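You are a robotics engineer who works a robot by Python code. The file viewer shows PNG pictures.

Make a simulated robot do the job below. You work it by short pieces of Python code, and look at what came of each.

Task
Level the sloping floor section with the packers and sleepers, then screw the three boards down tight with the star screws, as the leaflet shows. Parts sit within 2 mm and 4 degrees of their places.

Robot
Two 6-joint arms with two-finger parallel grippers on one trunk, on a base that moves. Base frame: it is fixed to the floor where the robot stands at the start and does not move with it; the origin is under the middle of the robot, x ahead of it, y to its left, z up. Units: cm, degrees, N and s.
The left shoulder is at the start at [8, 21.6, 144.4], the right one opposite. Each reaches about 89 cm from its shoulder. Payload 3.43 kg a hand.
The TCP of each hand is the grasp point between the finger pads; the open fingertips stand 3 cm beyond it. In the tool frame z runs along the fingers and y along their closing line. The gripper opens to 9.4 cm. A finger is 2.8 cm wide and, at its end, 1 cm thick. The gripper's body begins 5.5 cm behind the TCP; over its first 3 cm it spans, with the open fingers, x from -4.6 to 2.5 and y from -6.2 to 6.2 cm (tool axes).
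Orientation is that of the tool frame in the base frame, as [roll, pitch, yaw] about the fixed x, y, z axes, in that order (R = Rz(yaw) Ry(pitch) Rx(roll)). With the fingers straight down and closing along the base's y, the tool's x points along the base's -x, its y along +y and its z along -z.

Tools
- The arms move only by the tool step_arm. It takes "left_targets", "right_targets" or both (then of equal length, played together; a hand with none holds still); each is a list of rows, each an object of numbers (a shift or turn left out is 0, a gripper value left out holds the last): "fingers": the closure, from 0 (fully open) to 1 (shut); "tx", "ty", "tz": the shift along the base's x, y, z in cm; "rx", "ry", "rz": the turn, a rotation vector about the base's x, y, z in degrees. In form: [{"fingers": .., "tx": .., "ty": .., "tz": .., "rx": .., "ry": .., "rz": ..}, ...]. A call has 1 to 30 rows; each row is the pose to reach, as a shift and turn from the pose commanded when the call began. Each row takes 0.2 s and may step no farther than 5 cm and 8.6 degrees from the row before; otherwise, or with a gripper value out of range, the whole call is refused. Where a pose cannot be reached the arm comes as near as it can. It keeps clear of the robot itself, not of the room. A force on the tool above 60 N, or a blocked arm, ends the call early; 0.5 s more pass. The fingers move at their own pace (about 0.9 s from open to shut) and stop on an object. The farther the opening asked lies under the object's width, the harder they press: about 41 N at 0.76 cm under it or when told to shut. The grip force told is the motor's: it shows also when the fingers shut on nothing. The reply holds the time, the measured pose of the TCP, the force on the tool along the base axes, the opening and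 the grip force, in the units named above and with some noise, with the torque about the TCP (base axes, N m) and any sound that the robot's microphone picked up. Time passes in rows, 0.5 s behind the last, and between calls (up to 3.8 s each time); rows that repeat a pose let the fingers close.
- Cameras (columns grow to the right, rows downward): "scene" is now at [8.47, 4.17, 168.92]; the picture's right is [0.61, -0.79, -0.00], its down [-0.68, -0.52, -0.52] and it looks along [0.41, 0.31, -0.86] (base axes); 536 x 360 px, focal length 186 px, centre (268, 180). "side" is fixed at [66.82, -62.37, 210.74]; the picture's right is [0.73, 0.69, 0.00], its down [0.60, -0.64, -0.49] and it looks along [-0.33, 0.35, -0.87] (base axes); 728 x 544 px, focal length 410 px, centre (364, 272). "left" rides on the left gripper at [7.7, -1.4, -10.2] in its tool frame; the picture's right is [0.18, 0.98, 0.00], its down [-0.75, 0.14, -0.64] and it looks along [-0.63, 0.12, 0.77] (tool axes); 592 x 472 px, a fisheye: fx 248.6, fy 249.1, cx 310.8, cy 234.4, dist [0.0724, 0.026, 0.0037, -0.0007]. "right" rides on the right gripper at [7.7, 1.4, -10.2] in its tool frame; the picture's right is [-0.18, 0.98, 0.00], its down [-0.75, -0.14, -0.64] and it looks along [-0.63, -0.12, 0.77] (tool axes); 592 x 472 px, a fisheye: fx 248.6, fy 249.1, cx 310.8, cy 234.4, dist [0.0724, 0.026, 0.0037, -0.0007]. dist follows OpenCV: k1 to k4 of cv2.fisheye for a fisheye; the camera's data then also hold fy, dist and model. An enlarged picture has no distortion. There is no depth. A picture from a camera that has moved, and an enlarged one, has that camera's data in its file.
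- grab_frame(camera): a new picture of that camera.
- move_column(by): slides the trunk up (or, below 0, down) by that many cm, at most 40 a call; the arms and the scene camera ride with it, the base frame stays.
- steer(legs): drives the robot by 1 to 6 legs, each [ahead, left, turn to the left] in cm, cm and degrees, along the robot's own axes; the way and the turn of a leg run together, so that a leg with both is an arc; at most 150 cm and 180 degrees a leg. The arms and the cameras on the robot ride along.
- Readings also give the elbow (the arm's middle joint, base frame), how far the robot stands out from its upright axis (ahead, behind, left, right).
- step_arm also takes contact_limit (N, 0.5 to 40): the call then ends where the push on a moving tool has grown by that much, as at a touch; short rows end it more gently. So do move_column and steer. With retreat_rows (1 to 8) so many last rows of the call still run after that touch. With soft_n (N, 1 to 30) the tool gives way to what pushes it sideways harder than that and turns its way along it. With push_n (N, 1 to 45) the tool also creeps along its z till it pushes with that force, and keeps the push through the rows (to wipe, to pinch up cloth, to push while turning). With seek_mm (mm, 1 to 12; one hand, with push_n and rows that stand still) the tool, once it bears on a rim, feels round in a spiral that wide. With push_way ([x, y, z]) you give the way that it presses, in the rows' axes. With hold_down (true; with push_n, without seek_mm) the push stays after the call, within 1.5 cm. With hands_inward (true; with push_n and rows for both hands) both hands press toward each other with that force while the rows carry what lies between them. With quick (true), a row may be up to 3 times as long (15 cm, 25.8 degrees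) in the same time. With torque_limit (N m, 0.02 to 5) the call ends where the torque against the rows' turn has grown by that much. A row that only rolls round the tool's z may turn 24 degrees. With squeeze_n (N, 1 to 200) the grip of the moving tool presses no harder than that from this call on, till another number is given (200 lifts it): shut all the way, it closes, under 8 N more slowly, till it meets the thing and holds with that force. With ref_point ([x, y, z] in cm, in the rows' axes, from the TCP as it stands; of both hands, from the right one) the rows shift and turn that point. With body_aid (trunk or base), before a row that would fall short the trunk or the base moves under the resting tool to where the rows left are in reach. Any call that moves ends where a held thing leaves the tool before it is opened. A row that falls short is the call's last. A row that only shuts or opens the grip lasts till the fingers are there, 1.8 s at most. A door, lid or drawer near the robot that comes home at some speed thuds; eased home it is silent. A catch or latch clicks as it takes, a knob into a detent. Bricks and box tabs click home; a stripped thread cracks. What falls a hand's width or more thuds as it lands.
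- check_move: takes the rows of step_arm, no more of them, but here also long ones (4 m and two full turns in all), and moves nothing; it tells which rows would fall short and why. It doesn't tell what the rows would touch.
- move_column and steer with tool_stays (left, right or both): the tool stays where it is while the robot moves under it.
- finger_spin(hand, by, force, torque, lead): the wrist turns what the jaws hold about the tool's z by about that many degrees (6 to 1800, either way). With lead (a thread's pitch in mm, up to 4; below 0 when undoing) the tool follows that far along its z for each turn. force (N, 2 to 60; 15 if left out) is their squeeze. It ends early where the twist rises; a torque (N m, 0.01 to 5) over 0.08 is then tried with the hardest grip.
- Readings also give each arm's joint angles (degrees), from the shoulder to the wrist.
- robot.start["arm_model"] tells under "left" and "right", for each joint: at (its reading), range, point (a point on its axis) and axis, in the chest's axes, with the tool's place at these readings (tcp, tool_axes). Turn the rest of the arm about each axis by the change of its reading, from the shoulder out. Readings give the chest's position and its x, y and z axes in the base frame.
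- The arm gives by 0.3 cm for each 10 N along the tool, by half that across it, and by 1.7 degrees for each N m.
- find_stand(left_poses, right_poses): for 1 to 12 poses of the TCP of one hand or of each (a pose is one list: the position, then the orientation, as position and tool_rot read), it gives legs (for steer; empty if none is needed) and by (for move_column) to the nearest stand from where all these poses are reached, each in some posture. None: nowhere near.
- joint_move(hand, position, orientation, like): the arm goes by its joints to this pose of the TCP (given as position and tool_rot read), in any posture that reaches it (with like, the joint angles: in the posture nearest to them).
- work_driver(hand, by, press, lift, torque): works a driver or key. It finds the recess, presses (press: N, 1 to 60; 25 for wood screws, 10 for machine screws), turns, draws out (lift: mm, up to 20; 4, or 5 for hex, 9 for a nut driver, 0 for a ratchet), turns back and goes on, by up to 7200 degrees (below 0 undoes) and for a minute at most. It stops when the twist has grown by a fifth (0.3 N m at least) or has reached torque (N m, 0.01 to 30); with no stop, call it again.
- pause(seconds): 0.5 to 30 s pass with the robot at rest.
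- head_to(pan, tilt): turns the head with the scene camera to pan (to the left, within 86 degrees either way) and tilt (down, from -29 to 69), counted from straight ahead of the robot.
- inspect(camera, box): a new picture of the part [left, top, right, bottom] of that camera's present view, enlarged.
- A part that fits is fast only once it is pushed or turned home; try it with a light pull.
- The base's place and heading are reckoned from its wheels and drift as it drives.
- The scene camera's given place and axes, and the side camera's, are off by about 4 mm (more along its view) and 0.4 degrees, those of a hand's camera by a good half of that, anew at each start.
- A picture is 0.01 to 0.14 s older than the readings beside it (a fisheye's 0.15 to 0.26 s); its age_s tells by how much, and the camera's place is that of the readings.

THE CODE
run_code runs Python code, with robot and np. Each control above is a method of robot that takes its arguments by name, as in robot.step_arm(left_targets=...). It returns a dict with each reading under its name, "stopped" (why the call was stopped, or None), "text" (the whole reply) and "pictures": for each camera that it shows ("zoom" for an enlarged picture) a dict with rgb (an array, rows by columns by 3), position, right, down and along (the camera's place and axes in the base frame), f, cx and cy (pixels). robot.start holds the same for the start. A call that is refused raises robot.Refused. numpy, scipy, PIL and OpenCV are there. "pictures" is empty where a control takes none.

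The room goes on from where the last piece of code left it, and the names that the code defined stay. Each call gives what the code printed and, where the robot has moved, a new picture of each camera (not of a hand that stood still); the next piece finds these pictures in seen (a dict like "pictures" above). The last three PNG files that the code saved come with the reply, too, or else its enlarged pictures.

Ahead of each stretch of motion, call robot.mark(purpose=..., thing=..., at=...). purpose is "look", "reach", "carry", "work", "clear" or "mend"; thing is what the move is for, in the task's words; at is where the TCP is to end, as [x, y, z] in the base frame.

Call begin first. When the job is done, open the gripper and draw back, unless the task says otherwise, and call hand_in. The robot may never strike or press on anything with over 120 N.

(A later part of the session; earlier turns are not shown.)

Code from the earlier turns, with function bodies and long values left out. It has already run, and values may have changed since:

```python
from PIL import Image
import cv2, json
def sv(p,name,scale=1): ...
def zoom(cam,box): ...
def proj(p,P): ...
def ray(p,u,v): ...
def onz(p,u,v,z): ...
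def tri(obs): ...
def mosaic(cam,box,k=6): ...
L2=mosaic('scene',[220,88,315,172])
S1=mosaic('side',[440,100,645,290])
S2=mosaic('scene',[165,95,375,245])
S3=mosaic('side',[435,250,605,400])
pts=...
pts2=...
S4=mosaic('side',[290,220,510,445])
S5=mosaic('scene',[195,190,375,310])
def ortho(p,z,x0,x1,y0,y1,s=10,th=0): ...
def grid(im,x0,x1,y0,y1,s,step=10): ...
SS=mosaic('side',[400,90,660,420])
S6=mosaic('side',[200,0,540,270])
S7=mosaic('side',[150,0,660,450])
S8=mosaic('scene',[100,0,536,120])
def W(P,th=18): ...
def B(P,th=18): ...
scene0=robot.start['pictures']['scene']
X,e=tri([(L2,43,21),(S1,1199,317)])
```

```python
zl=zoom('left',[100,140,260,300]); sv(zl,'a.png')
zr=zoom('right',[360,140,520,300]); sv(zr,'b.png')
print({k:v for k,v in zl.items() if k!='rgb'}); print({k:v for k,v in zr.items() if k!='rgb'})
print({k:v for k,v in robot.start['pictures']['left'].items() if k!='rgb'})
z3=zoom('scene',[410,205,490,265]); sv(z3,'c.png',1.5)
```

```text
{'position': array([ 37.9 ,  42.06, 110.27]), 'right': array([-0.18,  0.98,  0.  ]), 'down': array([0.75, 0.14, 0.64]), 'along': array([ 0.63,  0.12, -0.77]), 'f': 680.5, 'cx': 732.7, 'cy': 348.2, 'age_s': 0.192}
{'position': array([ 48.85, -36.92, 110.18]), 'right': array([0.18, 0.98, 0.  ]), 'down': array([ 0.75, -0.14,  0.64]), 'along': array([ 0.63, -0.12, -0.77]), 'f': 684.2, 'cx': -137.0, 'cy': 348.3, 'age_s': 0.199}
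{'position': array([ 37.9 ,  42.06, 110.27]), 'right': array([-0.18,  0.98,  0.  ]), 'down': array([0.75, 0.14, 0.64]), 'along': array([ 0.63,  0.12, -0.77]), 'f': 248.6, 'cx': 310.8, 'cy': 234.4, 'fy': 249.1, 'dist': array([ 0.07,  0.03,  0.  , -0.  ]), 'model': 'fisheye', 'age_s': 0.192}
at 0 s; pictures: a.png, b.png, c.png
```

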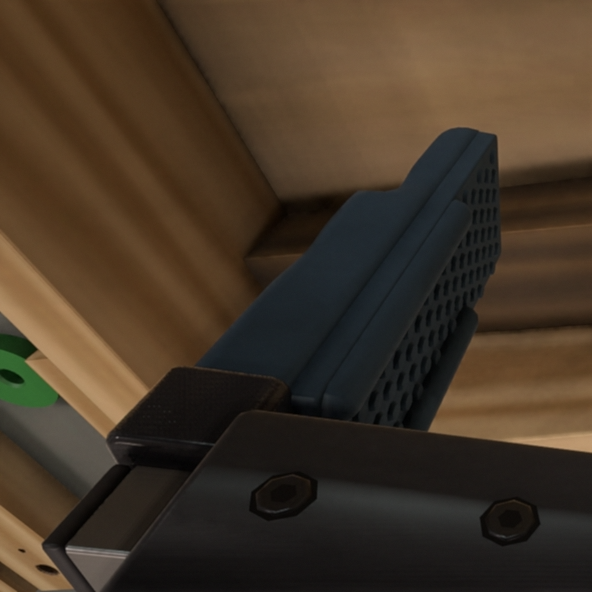

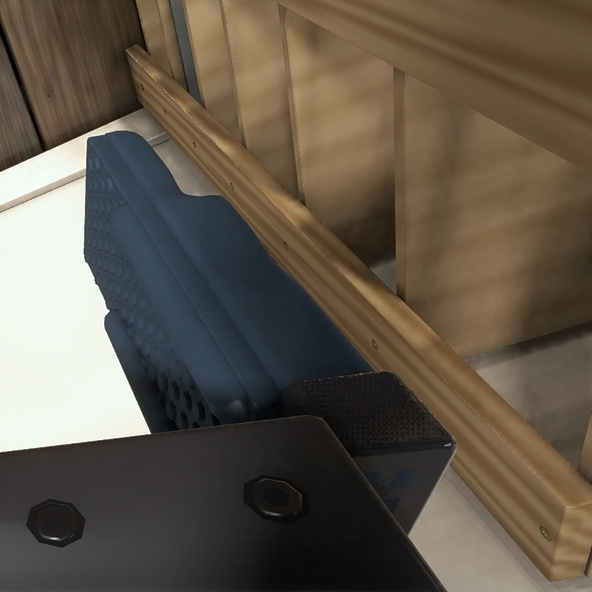

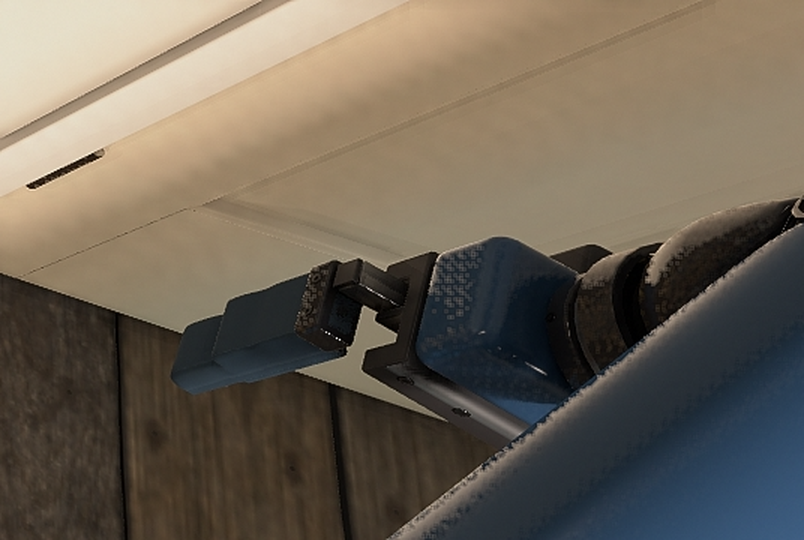

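```python
from scipy.spatial.transform import Rotation as Rot
from scipy.optimize import least_squares
def RM(rpy): return Rot.from_euler('xyz',rpy,degrees=True).as_matrix()
Rl=RM(robot.start['left_tool_rot']); pl=np.array(robot.start['left_position'])
for nm,(u,v) in dict(tip_in=(497,135),tip_out=(445,130),step_in=(400,190),step_out=(355,194),mid_out=(300,260),base_out=(200,367),pad0=(467,203),pad1=(345,415),base_in=(325,400)).items():
    d=Rl.T@ray(zl,u,v); o=Rl.T@(zl['position']-pl)
    t=(1.4-o[0])/d[0]; print(nm,o+t*d)
# arm model
AM=robot.start['arm_model']
def fk_chest(hand,q):
    m=AM[hand]; T=np.eye(4)
    pts=[]
    for i in range(7):
        a=np.array(m['axis'][i]);p=np.array(m['point'][i])
        pts.append((T@np.r_[p,1])[:3])
        if np.linalg.norm(a)<.5: continue
        R=Rot.from_rotvec(a/np.linalg.norm(a)*np.radians(q[i]-m['at'][i])).as_matrix()
        Ti=np.eye(4);Ti[:3,:3]=R;Ti[:3,3]=p-R@p
        T=T@Ti
    return (T@np.r_[m['tcp'],1])[:3],T[:3,:3]@np.array(m['tool_axes']).T,pts
m=AM['right'];P=np.array(m['point'])
LU=np.linalg.norm(P[3]-P[1]);LF=np.linalg.norm(P[5]-P[3]);print(LU,LF)
# planar: reach limits with a vertical tool against TCP height below the shoulder
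res={}
for j2 in np.arange(-66,124,.5):
  for j4 in np.arange(2,147,.5):
    if j2+j4>114: continue
    a=np.radians(j2-27.64)+np.arctan2(np.hypot(*(P[3]-P[1])[:2]),-(P[3]-P[1])[2])
    b=np.radians(j2+j4-108.44)+np.arctan2(np.hypot(*(P[5]-P[3])[:2]),-(P[5]-P[3])[2])
    r_=LU*np.sin(a)+LF*np.sin(b);z=-LU*np.cos(a)-LF*np.cos(b)-20.5
    if r_>0: res.setdefault(int(round(z)),[]).append(r_)
for z in range(-70,-14,3): print(z,round(min(res[z]),1),round(max(res[z]),1))
```

```text
tip_in [ 1.4  -4.96  2.79]
tip_out [ 1.4  -5.9   2.62]
step_in [ 1.4  -5.85  0.13]
step_out [ 1.4  -6.43 -0.22]
mid_out [ 1.4  -6.37 -2.17]
base_out [ 1.4  -6.42 -4.43]
pad0 [ 1.4  -4.74  0.05]
pad1 [ 1.4  -4.65 -4.88]
base_in [ 1.4  -4.94 -4.7 ]
36.422318707078496 31.969149191056054
-70 0.0 47.7
-67 0.1 50.6
-64 0.0 53.1
-61 0.0 55.4
-58 0.1 57.5
-55 0.0 59.3
-52 0.0 61.0
-49 0.0 62.4
-46 7.5 63.6
-43 47.0 64.7
-40 51.8 65.7
-37 55.5 66.5
-34 58.3 67.1
-31 60.7 67.7
-28 62.5 68.0
-25 64.0 68.3
-22 65.1 68.4
-19 66.0 68.4
-16 66.5 68.3
at 0 s; pictures: none, as the robot has not moved
```

```python
Z=mosaic('side',[492,102,548,156]); 
im=np.clip((Z['rgb']/255.)**0.7*255,0,255).astype(np.uint8)
Image.fromarray(im).resize((im.shape[1]*3,im.shape[0]*3),Image.LANCZOS).save('a.png')
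print(im.shape)
```

```text
(324, 336, 3)
at 0 s; pictures: a.png
```

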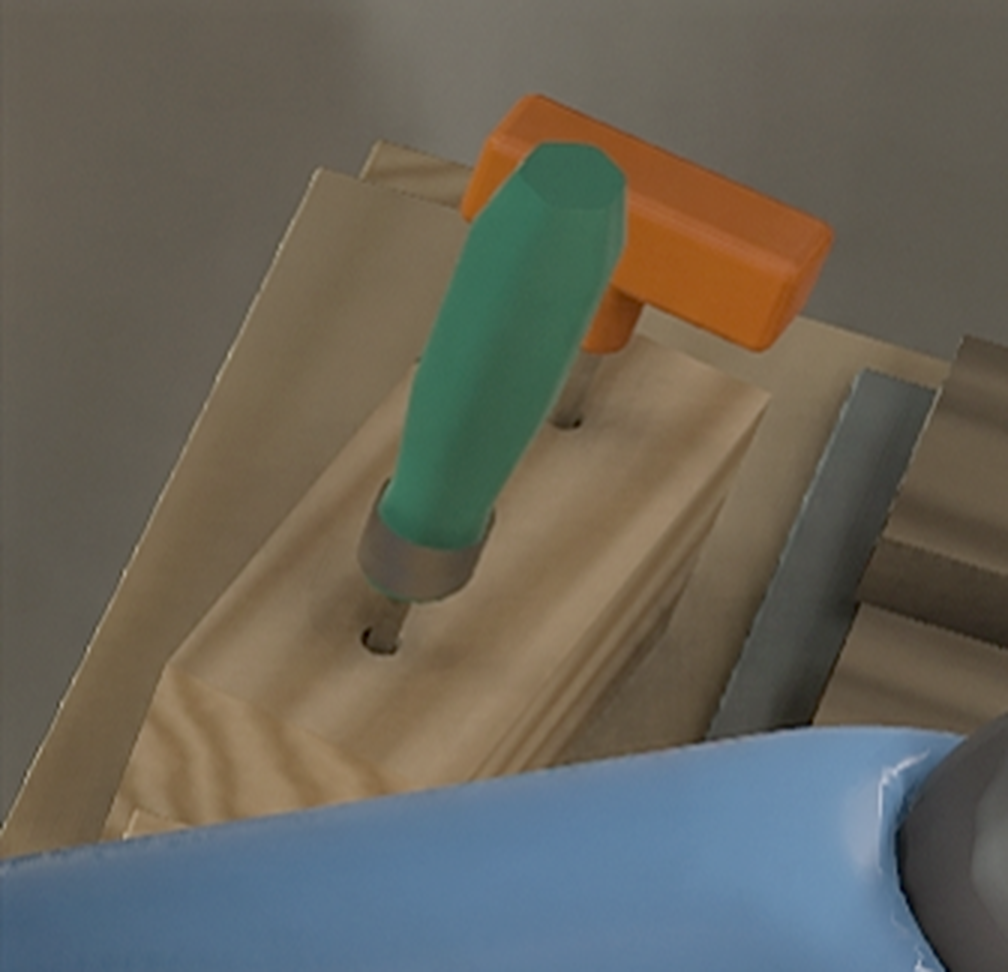

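```python
def vert_height(p,uv_bot,zb,uv_top):
    Pb=onz(p,*uv_bot,zb); d=ray(p,*uv_top); o=p['position']
    t=((Pb-o)[:2]@d[:2])/(d[:2]@d[:2]); return Pb,o+t*d
for a,b in [((668/3,625/3),(768/3,397/3))]:
    Pb,Pt=vert_height(Z,a,85.3,b); print(W(Pb),W(Pt))
zb=Pt[2]
print('block corner',W(onz(Z,168/3,662/3,zb)))
Pb,Pt=vert_height(Z,(380/3,640/3),zb,(572/3,176/3)); print('green',W(Pb),W(Pt))
Pb,Pt=vert_height(Z,(566/3,418/3),zb,(662/3,178/3)); print('orange',W(Pb),W(Pt))
for uv in [(492,132),(533,95),(833,228),(797,268)]: print(W(onz(Z,uv[0]/3,uv[1]/3,Pt[2])))
```

```text
[49.96 73.42 85.3 ] [49.89 73.43 92.03]
block corner [39.82 59.25 92.03]
green [43.93 61.96 92.03] [ 43.96  61.96 104.63]
orange [45.88 70.76 92.03] [45.76 70.76 98.64]
[41.96 70.62 98.64]
[42.47 72.21 98.64]
[49.57 70.79 98.64]
[49.16 69.18 98.64]
at 0 s; pictures: none, as the robot has not moved
```

```python
ol=[(122,640),(170,730),(230,778),(300,793),(380,782),(450,752),(600,625),(690,540),(725,480),(733,420),(715,345),(680,295),(640,265),(560,225),(400,193),(63,380),(75,300),(110,245)]
for h in (15,20,25,30):
    Q=np.array([onz(S4,u,v,h) for u,v in ol])
    print(h,[(int(round(np.degrees(np.arctan2(q[1],q[0])))),round(float(np.hypot(*q[:2])),1)) for q in Q],'xmax',Q[:,0].max().round(1))
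for h in (5,10,15):
    print(h,[onz(S4,u,v,h)[:2].round(1).tolist() for u,v in [(176,757),(277,853),(418,812),(718,505),(745,385)]])
X,e=tri([(S5,612,245),(S4,887,262)]);print(W(X),e)
X,e=tri([(S5,586,302),(S4,848,415)]);print(W(X),e)
X,e=tri([(S5,530,411),(S4,750,735)]);print(W(X),e)
print(W(onz(S1,418,69,85.3)))
```

```text
15 [(-104, 25.7), (-84, 27.8), (-71, 28.7), (-59, 28.0), (-46, 26.4), (-32, 24.7), (10, 22.8), (33, 27.4), (45, 30.3), (56, 32.0), (69, 33.4), (79, 33.5), (87, 32.8), (102, 31.6), (130, 30.5), (-157, 30.4), (-171, 33.8), (179, 35.3)] xmax 22.9
20 [(-99, 26.2), (-81, 28.9), (-69, 30.0), (-58, 29.6), (-45, 28.1), (-33, 26.3), (5, 23.7), (28, 27.3), (41, 29.7), (51, 31.0), (65, 31.7), (75, 31.5), (84, 30.5), (99, 28.9), (130, 27.4), (-153, 28.7), (-168, 31.5), (-179, 32.7)] xmax 24.0
25 [(-95, 27.0), (-79, 30.0), (-67, 31.4), (-57, 31.1), (-45, 29.7), (-34, 28.0), (1, 24.7), (24, 27.5), (36, 29.3), (47, 30.1), (61, 30.2), (71, 29.6), (80, 28.3), (96, 26.3), (129, 24.3), (-148, 27.2), (-164, 29.4), (-175, 30.2)] xmax 25.1
30 [(-91, 27.8), (-76, 31.3), (-65, 32.8), (-56, 32.7), (-45, 31.4), (-35, 29.7), (-3, 25.9), (19, 27.8), (31, 29.1), (42, 29.4), (56, 28.9), (67, 27.9), (75, 26.3), (92, 23.8), (128, 21.2), (-143, 25.9), (-159, 27.4), (-172, 27.8)] xmax 26.3
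5 [[1.6, -27.2], [14.0, -27.2], [20.2, -16.4], [20.2, 23.4], [14.1, 34.6]]
10 [[3.1, -28.1], [15.2, -28.1], [21.3, -17.5], [21.4, 21.3], [15.4, 32.2]]
15 [[4.7, -28.9], [16.5, -28.9], [22.5, -18.6], [22.5, 19.2], [16.7, 29.8]]
[36.22 -2.86 85.3 ] [0.29512581467945015, 0.2951258146794318]
[36.69 -2.97 65.88] [0.366335871424072, 0.3663358714240744]
[36.73 -2.34  1.93] [0.5612493980095412, 0.5612493980095438]
[38.1  85.27 85.3 ]
at 0 s; pictures: none, as the robot has not moved
```

```python
for i in range(4):
    r=robot.grab_frame(camera='right'); p=r['pictures']['right']
    print([k for k in r if k not in('pictures',)], p['position'].tolist(), p['along'].tolist(), p['right'].tolist())
print(r['text'])
z=robot.inspect(camera='right',box=[200,100,299,179]); print(z['text'],z['pictures']['zoom']['rgb'].shape,z['pictures']['zoom']['f'])
ST=dict(robot.start)
def upd(r):
    for k,v in r.items():
        if k not in('pictures',): ST[k]=v
    return r
def pose(h): return np.array(ST[h+'_position'],float),RM(ST[h+'_tool_rot'])
def brief(h):
    p,R=pose(h)
    print(h,'t',ST['clock'],'W',W(p),'rot',ST[h+'_tool_rot'],'F',ST[h+'_ft_force'],'T',ST[h+'_ft_torque'],'w',ST[h+'_grip_width'],'gf',ST[h+'_grip_force'],'stop',ST['stopped'])
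def rows_from(p0,R0,poses):
    rows=[]
    for p,R,f in poses:
        d=np.asarray(p)-p0; rv=Rot.from_matrix(R@R0.T).as_rotvec(degrees=True)
        row=dict(tx=float(d[0]),ty=float(d[1]),tz=float(d[2]),rx=float(rv[0]),ry=float(rv[1]),rz=float(rv[2]))
        if f is not None: row['fingers']=float(f)
        rows.append(row)
    return rows
p0,R0=pose('left'); sh=np.array([8.1,21.58])
poses=[]
N=11
for i in range(1,N+1):
    s=0.5-0.5*np.cos(np.pi*i/N); s=0.5*s+0.5*i/N
    a=np.radians(30.3+s*47.7); rr=43.4+0.6*s
    poses.append((np.r_[sh+rr*np.array([np.cos(a),np.sin(a)]),100.0],R0,None))
rowsL=rows_from(p0,R0,poses)
print(robot.check_move(left_targets=rowsL)['text'])
print(poses[-1][0],W(poses[-1][0]))
```

```text
['stopped', 'text', 'taken'] [48.85, -36.92, 110.18] [0.631, -0.1163, -0.7671] [0.1835, 0.983, 0.0019]
['stopped', 'text', 'taken'] [48.85, -36.92, 110.18] [0.631, -0.1163, -0.7671] [0.1835, 0.983, 0.0019]
['stopped', 'text', 'taken'] [48.85, -36.92, 110.18] [0.631, -0.1163, -0.7671] [0.1835, 0.983, 0.0019]
['stopped', 'text', 'taken'] [48.85, -36.92, 110.18] [0.631, -0.1163, -0.7671] [0.1835, 0.983, 0.0019]
taken
5.17 times; it has an f, cx and cy of its own (592, 592, 3) 1285.3
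every row is in reach
[ 17.25  64.62 100.  ] [ 36.37  56.13 100.  ]
at 0 s; pictures: scene, side, 128_zoom.png
```

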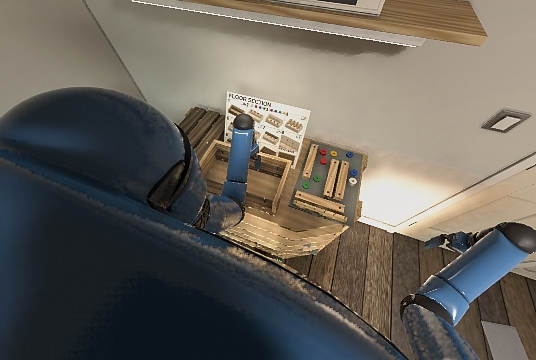

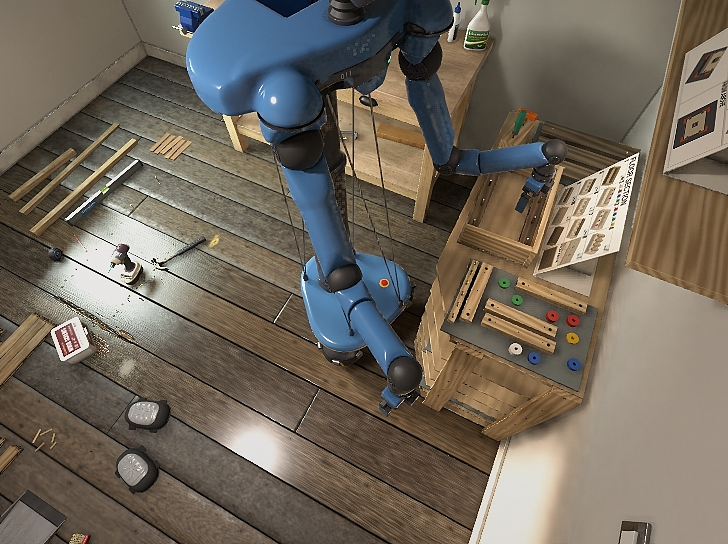

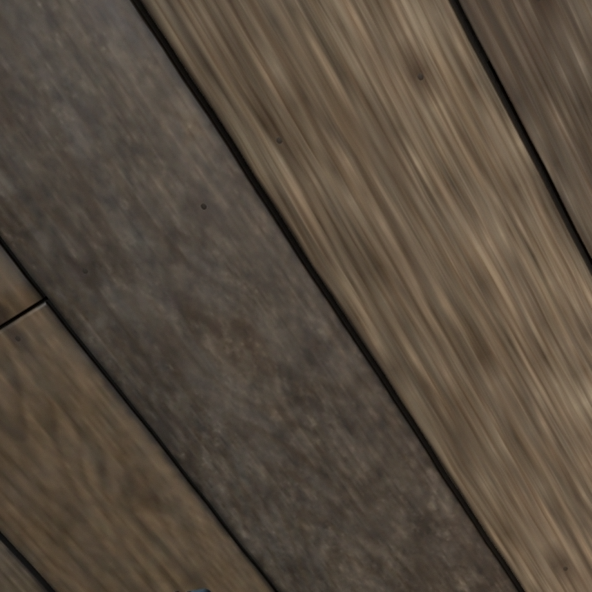

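```python
DIST=[0.0724,0.026,0.0037,-0.0007]
def fproj(p,P):
    d=np.asarray(P,float)-p['position']
    x,y,z=d@p['right'],d@p['down'],d@p['along']
    r=np.hypot(x,y); th=np.arctan2(r,z)
    td=th*(1+DIST[0]*th**2+DIST[1]*th**4+DIST[2]*th**6+DIST[3]*th**8)
    return np.stack([310.8+248.6*td*x/np.maximum(r,1e-9),234.4+249.1*td*y/np.maximum(r,1e-9)],-1)
CAM={}
def cams(*names):
    for n in names: CAM[n]=robot.grab_frame(camera=n)['pictures'][n]
def zat(cam,P,half=40):
    p=CAM[cam]
    u,v=fproj(p,P) if cam in('left','right') else proj(p,P)
    H,Wd=p['rgb'].shape[:2]
    l=int(round(np.clip(u-half,0,Wd-2*half)));t=int(round(np.clip(v-half,0,H-2*half)))
    return zoom(cam,[l,t,l+2*half,t+2*half])
def gam(im,g=0.7): return np.clip((im/255.)**g*255,0,255).astype(np.uint8)
def sheet(ims,name,cols=3):
    h=max(i.shape[0] for i in ims);w=max(i.shape[1] for i in ims)
    rows=(len(ims)+cols-1)//cols
    out=np.zeros((rows*h,min(cols,len(ims))*w,3),np.uint8)
    for k,i in enumerate(ims): out[(k//cols)*h:(k//cols)*h+i.shape[0],(k%cols)*w:(k%cols)*w+i.shape[1]]=i
    Image.fromarray(out).save(name)
cams('left')
LP3=zoom('left',[245,165,325,245]);LP1=zoom('left',[460,140,560,240])
sheet([gam(LP3['rgb']),gam(LP1['rgb'])],'a.png')
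print(LP3['f'],LP1['f'])
```

```text
1776.0 813.5
at 0 s; pictures: a.png
```

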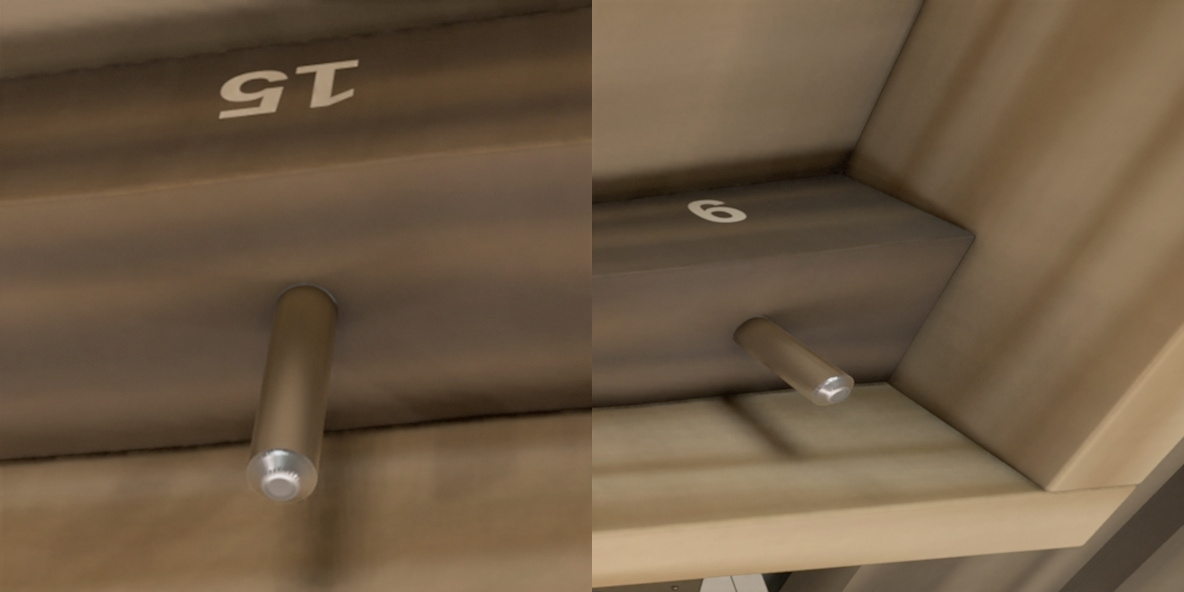

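```python
robot.mark(purpose='clear',thing='left hand, out of the way of the floor section',at=[17.3,64.6,100])
r=upd(robot.step_arm(left_targets=rowsL)); brief('left')
print(r['text'])
cams('left','scene')
sv(CAM['left'],'a.png',1.5)
```

```text
left t 2.8 W [ 36.4   56.04 100.04] rot [180.0, 0.0, 180.0] F [0.2, 0.5, -0.1] T [-0.01, -0.01, -0.04] w 9.39 gf 0.0 stop None
clock: 2.8
left_position: [17.3, 64.54, 100.04]
left_tool_rot: [180.0, 0.0, 180.0]
left_ft_force: [0.2, 0.5, -0.1]
left_ft_torque: [-0.01, -0.01, -0.04]
left_grip_width: 9.39
left_grip_force: 0.0
left_joint angles: [77.8, 16.0, 0.0, 99.0, 0.0, -115.0, -77.8]
left_elbow: [10.73, 35.01, 110.38]
right_position: [56.73, -38.24, 99.87]
right_tool_rot: [-179.9, 0.0, 180.0]
right_ft_force: [0.1, -0.4, -0.3]
right_ft_torque: [-0.03, 0.03, 0.0]
right_grip_width: 9.39
right_grip_force: 0.1
right_joint angles: [18.9, 27.7, 0.0, 80.7, 0.0, -108.4, -18.9]
right_elbow: [27.02, -28.15, 114.2]
left joints allow a turn about the tool's z of: [90.0, -250.0]
trunk travel left (down, up): [-77.5, 6.5]
robot x, y, heading: [0.21, -0.2, -0.1]
stands out: [61.5, 33.2, 70.6, 44.4]
chest position: [0.13, 0.03, 144.3]
chest axes: [[1.0, 0.0, -0.0002], [0.0, 1.0, 0.0], [0.0002, 0.0, 1.0]]
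head pan, tilt: [37.6, 59.0]
at 3 s; pictures: scene, left, side, a.png
```

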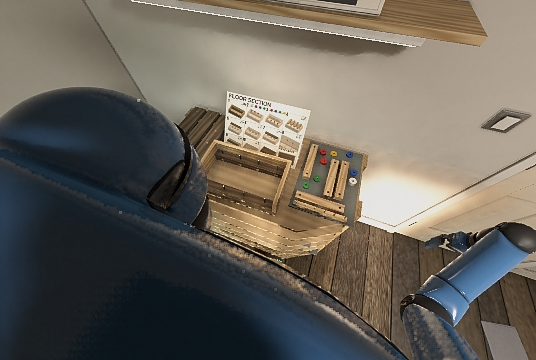

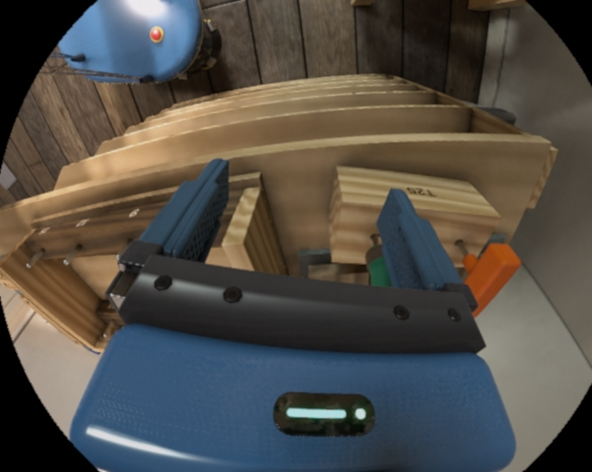

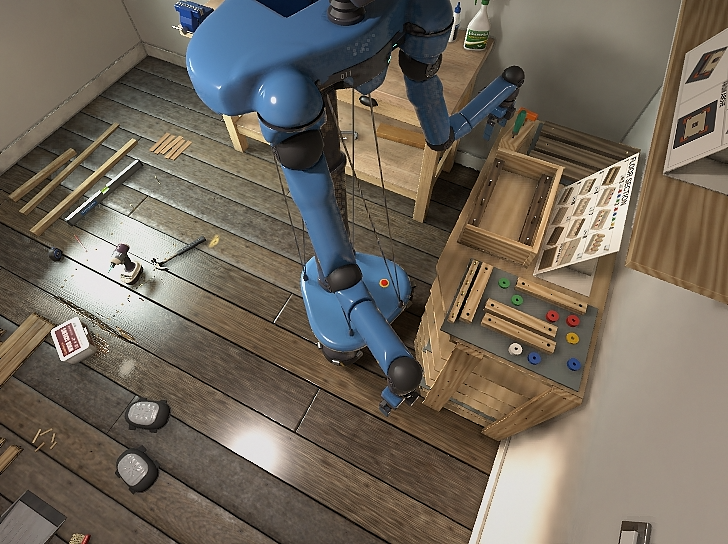

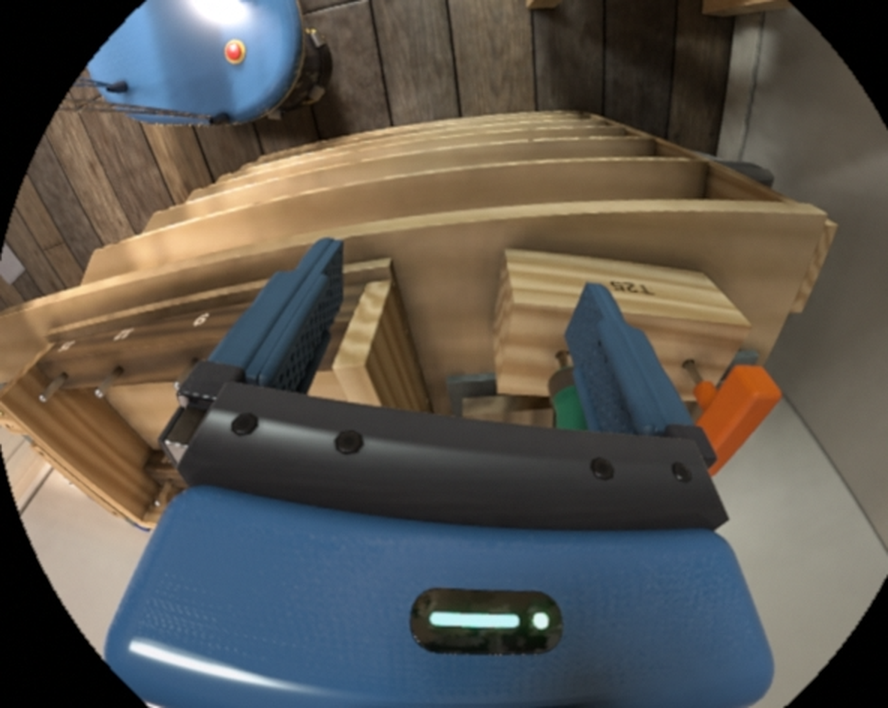

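```python
Za=zoom('left',[320,150,540,330]); sv(Za,'a.png',1.5)
Pb,Pt=vert_height(S6,(805/.6,800/.6),0,(905/.6,415/.6)); print('bench',W(Pb),W(Pt), W(onz(S6,1060/.6,140/.6,Pt[2])))
S1b=mosaic('side',[440,90,645,290]); sv(S1b,'b.png')
S2b=mosaic('scene',[165,95,315,235]); sv(S2b,'c.png',1.3)
print(Za['rgb'].shape)
```

```text
bench [12.23 74.82 -0.  ] [14.45 75.24 82.51] [ 15.35 139.83  82.51]
(592, 592, 3)
at 3 s; pictures: a.png, b.png, c.png
```

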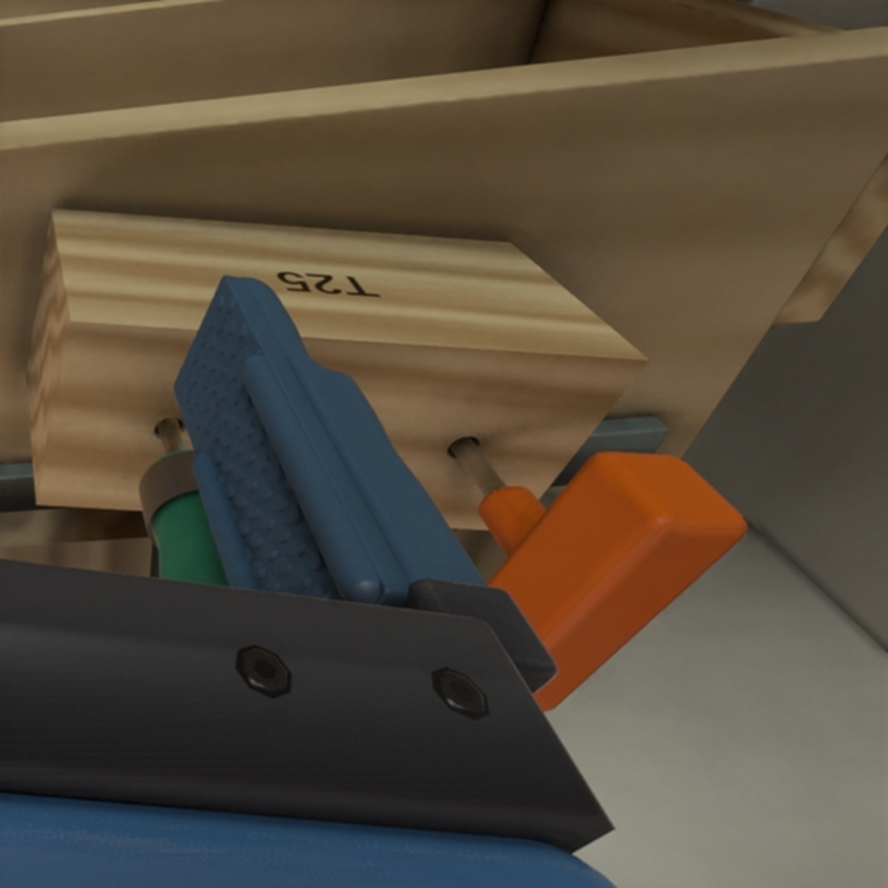

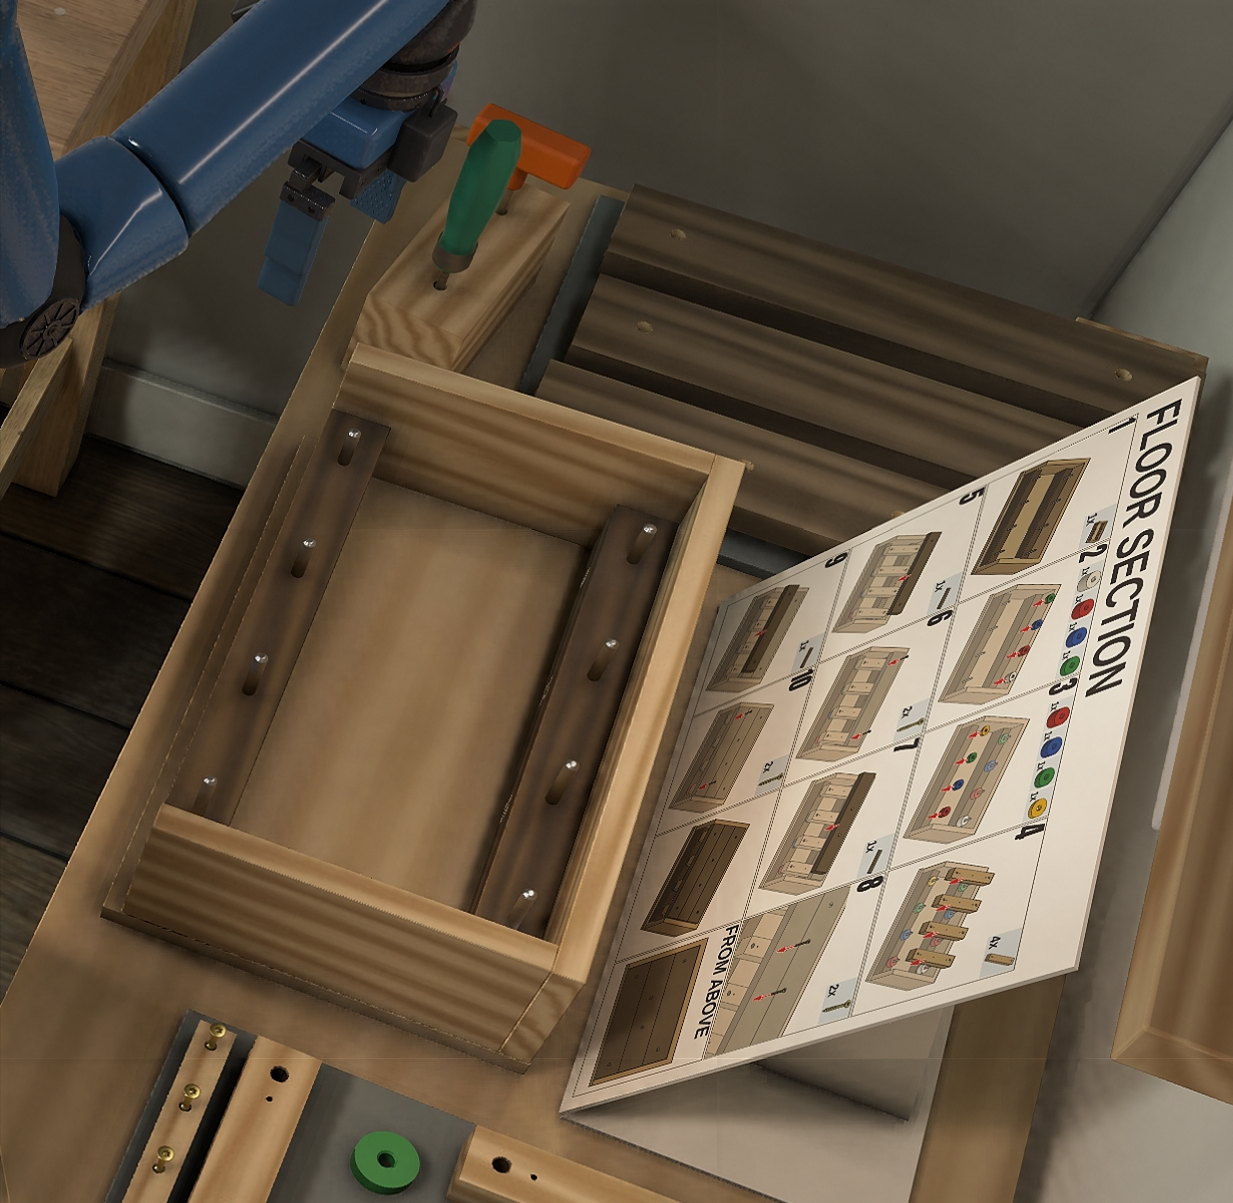

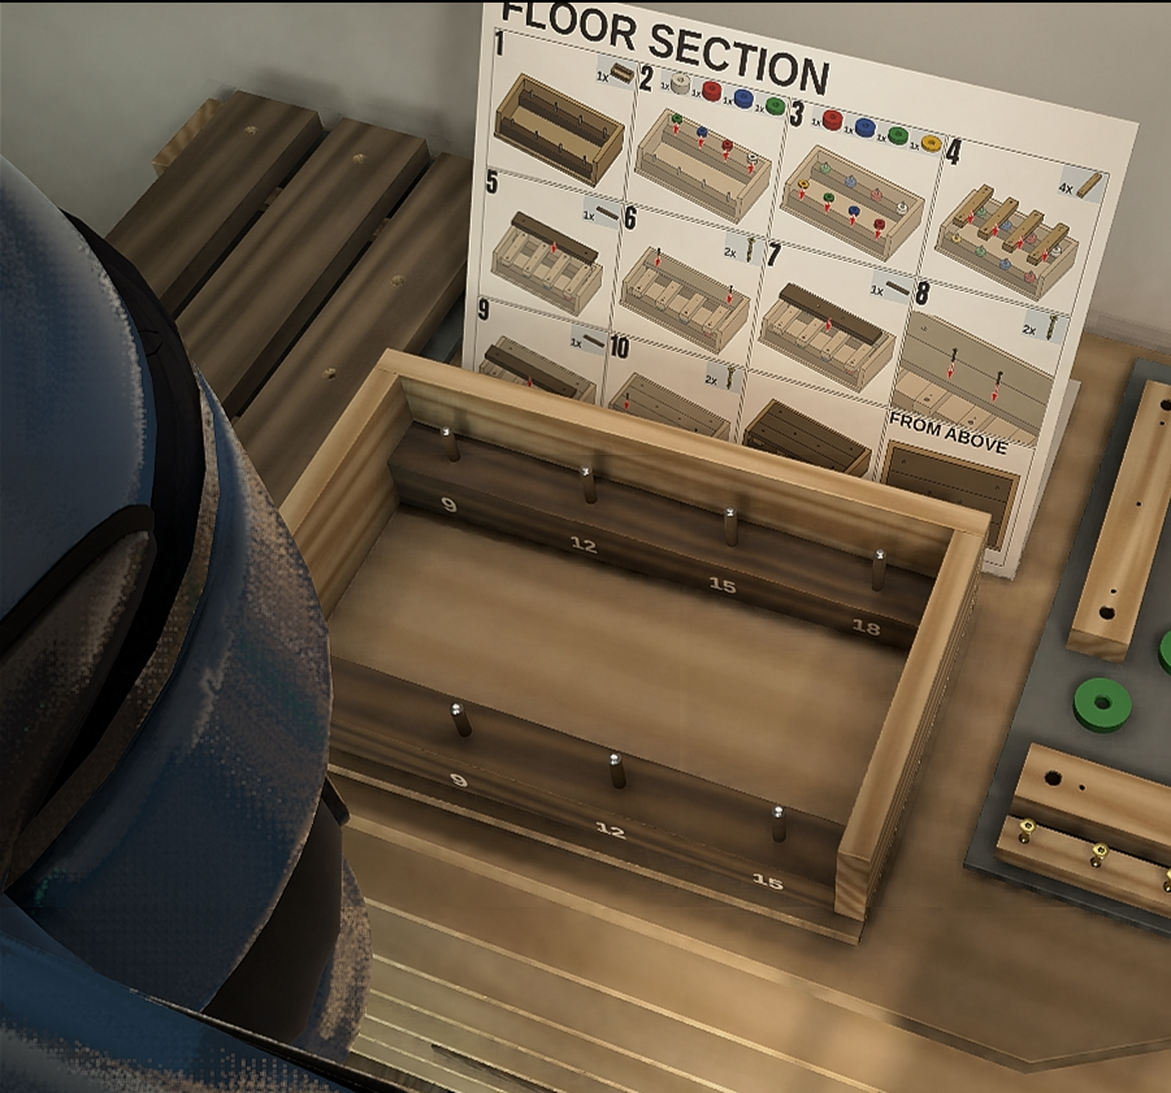

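```python
for nm,a,b in [('gh',(168,428),(380,640)),('oh',(464,447),(566,418)),('blk',(70,320),(168,662)),('Tcorner',(745,522),(533,95)),('Tcorner2',(662,520),(492,132))]:
    X,e=tri([(Za,a[0]/1.5,a[1]/1.5),(Z,b[0]/3,b[1]/3)]); print(nm,W(X),np.round(e,2))
    if nm=='gh': print('green top',W(vert_height(Z,(380/3,640/3),X[2],(572/3,176/3))[1]))
print(W(onz(Za,53/1.5,210/1.5,85.3)))
# legs
def leg_to(p_from,h_from,p_to,h_to):
    d=np.array(p_to[:2])-np.array(p_from[:2]); a=np.radians(h_to-h_from); h=np.radians(h_from)
    Rm=np.array([[np.cos(h),np.sin(h)],[-np.sin(h),np.cos(h)]]); d=Rm@d
    if abs(a)>1e-6:
        V=np.array([[np.sin(a),-(1-np.cos(a))],[1-np.cos(a),np.sin(a)]])/a; d=np.linalg.solve(V,d)
    return [float(d[0]),float(d[1]),float(h_to-h_from)]
mid=B([2.5,9,0]); end=B([9.3,21,0])
legs=[leg_to([0.13,0.02],0,mid,18),leg_to(mid,18,end,18)]
print(legs)
```

```text
gh [43.98 60.97 92.95] [0.09 0.09]
green top [ 43.96  60.86 105.45]
oh [45.92 69.97 92.87] [0.18 0.18]
blk [39.87 58.26 92.9 ] [0.02 0.02]
Tcorner [42.48 71.59 99.3 ] [0.17 0.17]
Tcorner2 [41.99 69.67 99.5 ] [0.12 0.12]
[40.2 58.4 85.3]
[[0.9336171051797078, 9.319140117364507, 18.0], [6.8, 12.0, 0.0]]
at 3 s; pictures: none, as the robot has not moved
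```

```python
robot.mark(purpose='reach',thing='packers on the tray',at=B([66,-17,100]).tolist())
r=upd(robot.steer(legs=legs)); print(r['text'])
r=upd(robot.head_to(pan=-5,tilt=58))
brief('right'); brief('left')
print(W(np.r_[ST['robot x, y, heading'][:2],0]),ST['robot x, y, heading'],W(ST['chest position']),ST['chest axes'])
```

```text
clock: 8.9
left_position: [-2.34, 84.58, 100.04]
left_tool_rot: [179.9, 0.1, -162.0]
left_ft_force: [0.9, 0.2, 0.3]
left_ft_torque: [0.03, -0.02, -0.02]
left_grip_width: 9.39
left_grip_force: 0.0
left_joint angles: [77.8, 16.0, 0.0, 99.0, 0.0, -115.0, -77.8]
left_elbow: [0.63, 54.4, 110.54]
right_position: [66.59, -0.9, 99.95]
right_tool_rot: [180.0, 0.0, -161.9]
right_ft_force: [-0.4, 0.8, 0.0]
right_ft_torque: [0.02, -0.01, 0.02]
right_grip_width: 9.39
right_grip_force: 0.1
right_joint angles: [19.0, 27.7, 0.0, 80.8, 0.0, -108.4, -19.0]
right_elbow: [35.42, -0.26, 113.83]
trunk travel left (down, up): [-77.5, 6.5]
robot x, y, heading: [0.9, 18.38, 18.2]
stands out: [61.5, 37.9, 70.7, 44.5]
chest position: [1.04, 17.98, 144.42]
chest axes: [[0.9511, 0.309, -0.0002], [-0.309, 0.9511, 0.0], [0.0002, 0.0001, 1.0]]
head pan, tilt: [37.6, 59.0]
stops so far: 1
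stopped in leg 2: the robot was blocked (the scanner: something stands in the base's way); the commanded pose is now the measured one
right t 10.4 W [ 63.04 -21.43  99.95] rot [180.0, 0.0, -161.9] F [-0.2, -0.3, -0.4] T [0.01, -0.04, -0.01] w 9.39 gf 0.0 stop None
left t 10.4 W [ 23.91  81.16 100.04] rot [179.9, 0.1, -162.0] F [0.5, 0.3, -1.0] T [-0.03, 0.01, -0.01] w 9.39 gf 0.0 stop None
[ 6.54 17.2   0.  ] [0.9, 18.38, 18.2] [  6.55  16.78 144.42] [[0.9511, 0.309, -0.0002], [-0.309, 0.9511, 0.0], [0.0002, 0.0001, 1.0]]
at 10 s; pictures: scene, right, left, side
```

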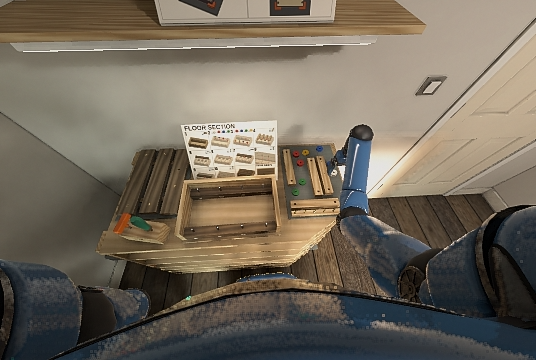

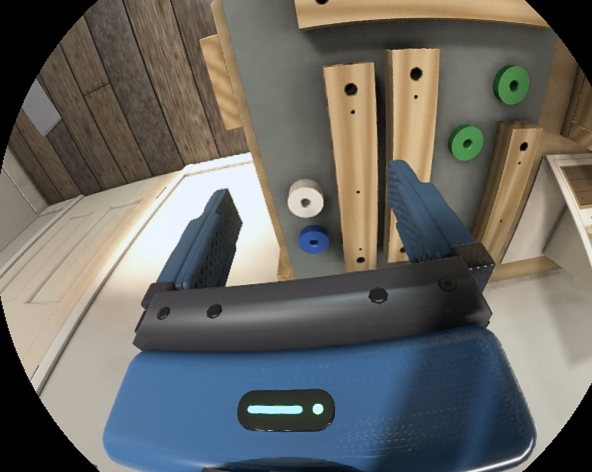

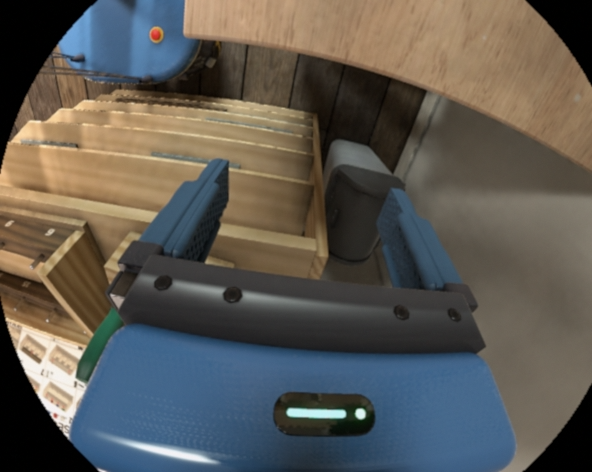

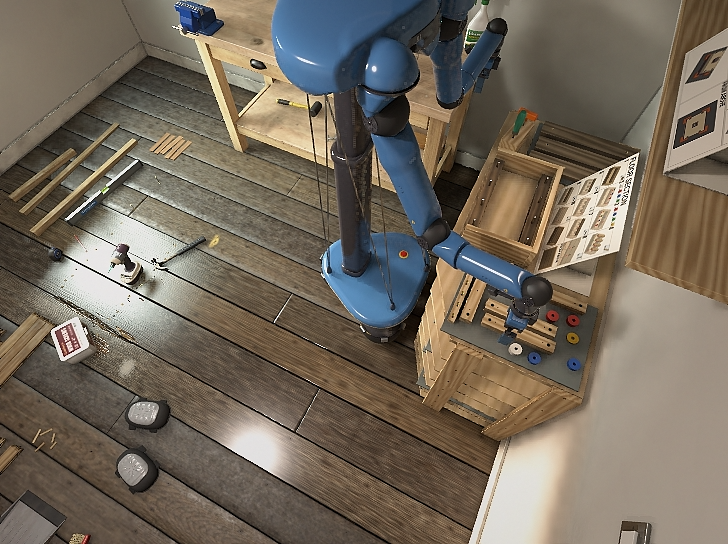

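```python
cams('left','right','scene','side')
S9=mosaic('scene',[170,168,345,250]); sv(S9,'a.png',1.4)
zb1=zoom('left',[150,0,230,80]); zb2=zoom('side',[420,80,500,140])
sheet([zb1['rgb'],zb2['rgb']],'b.png')
Rw=zat('right',B([69.1,-22.9,88]),45); Rg=zat('right',B([59.6,-1.2,87]),45); Rg2=zat('right',B([65.3,-5.7,87]),45)
Rb=zat('right',B([75.2,-23,87.5]),45)
sheet([Rw['rgb'],Rb['rgb'],Rg['rgb'],Rg2['rgb']],'c.png',2)
```

```text
at 10 s; pictures: a.png, b.png, c.png
```

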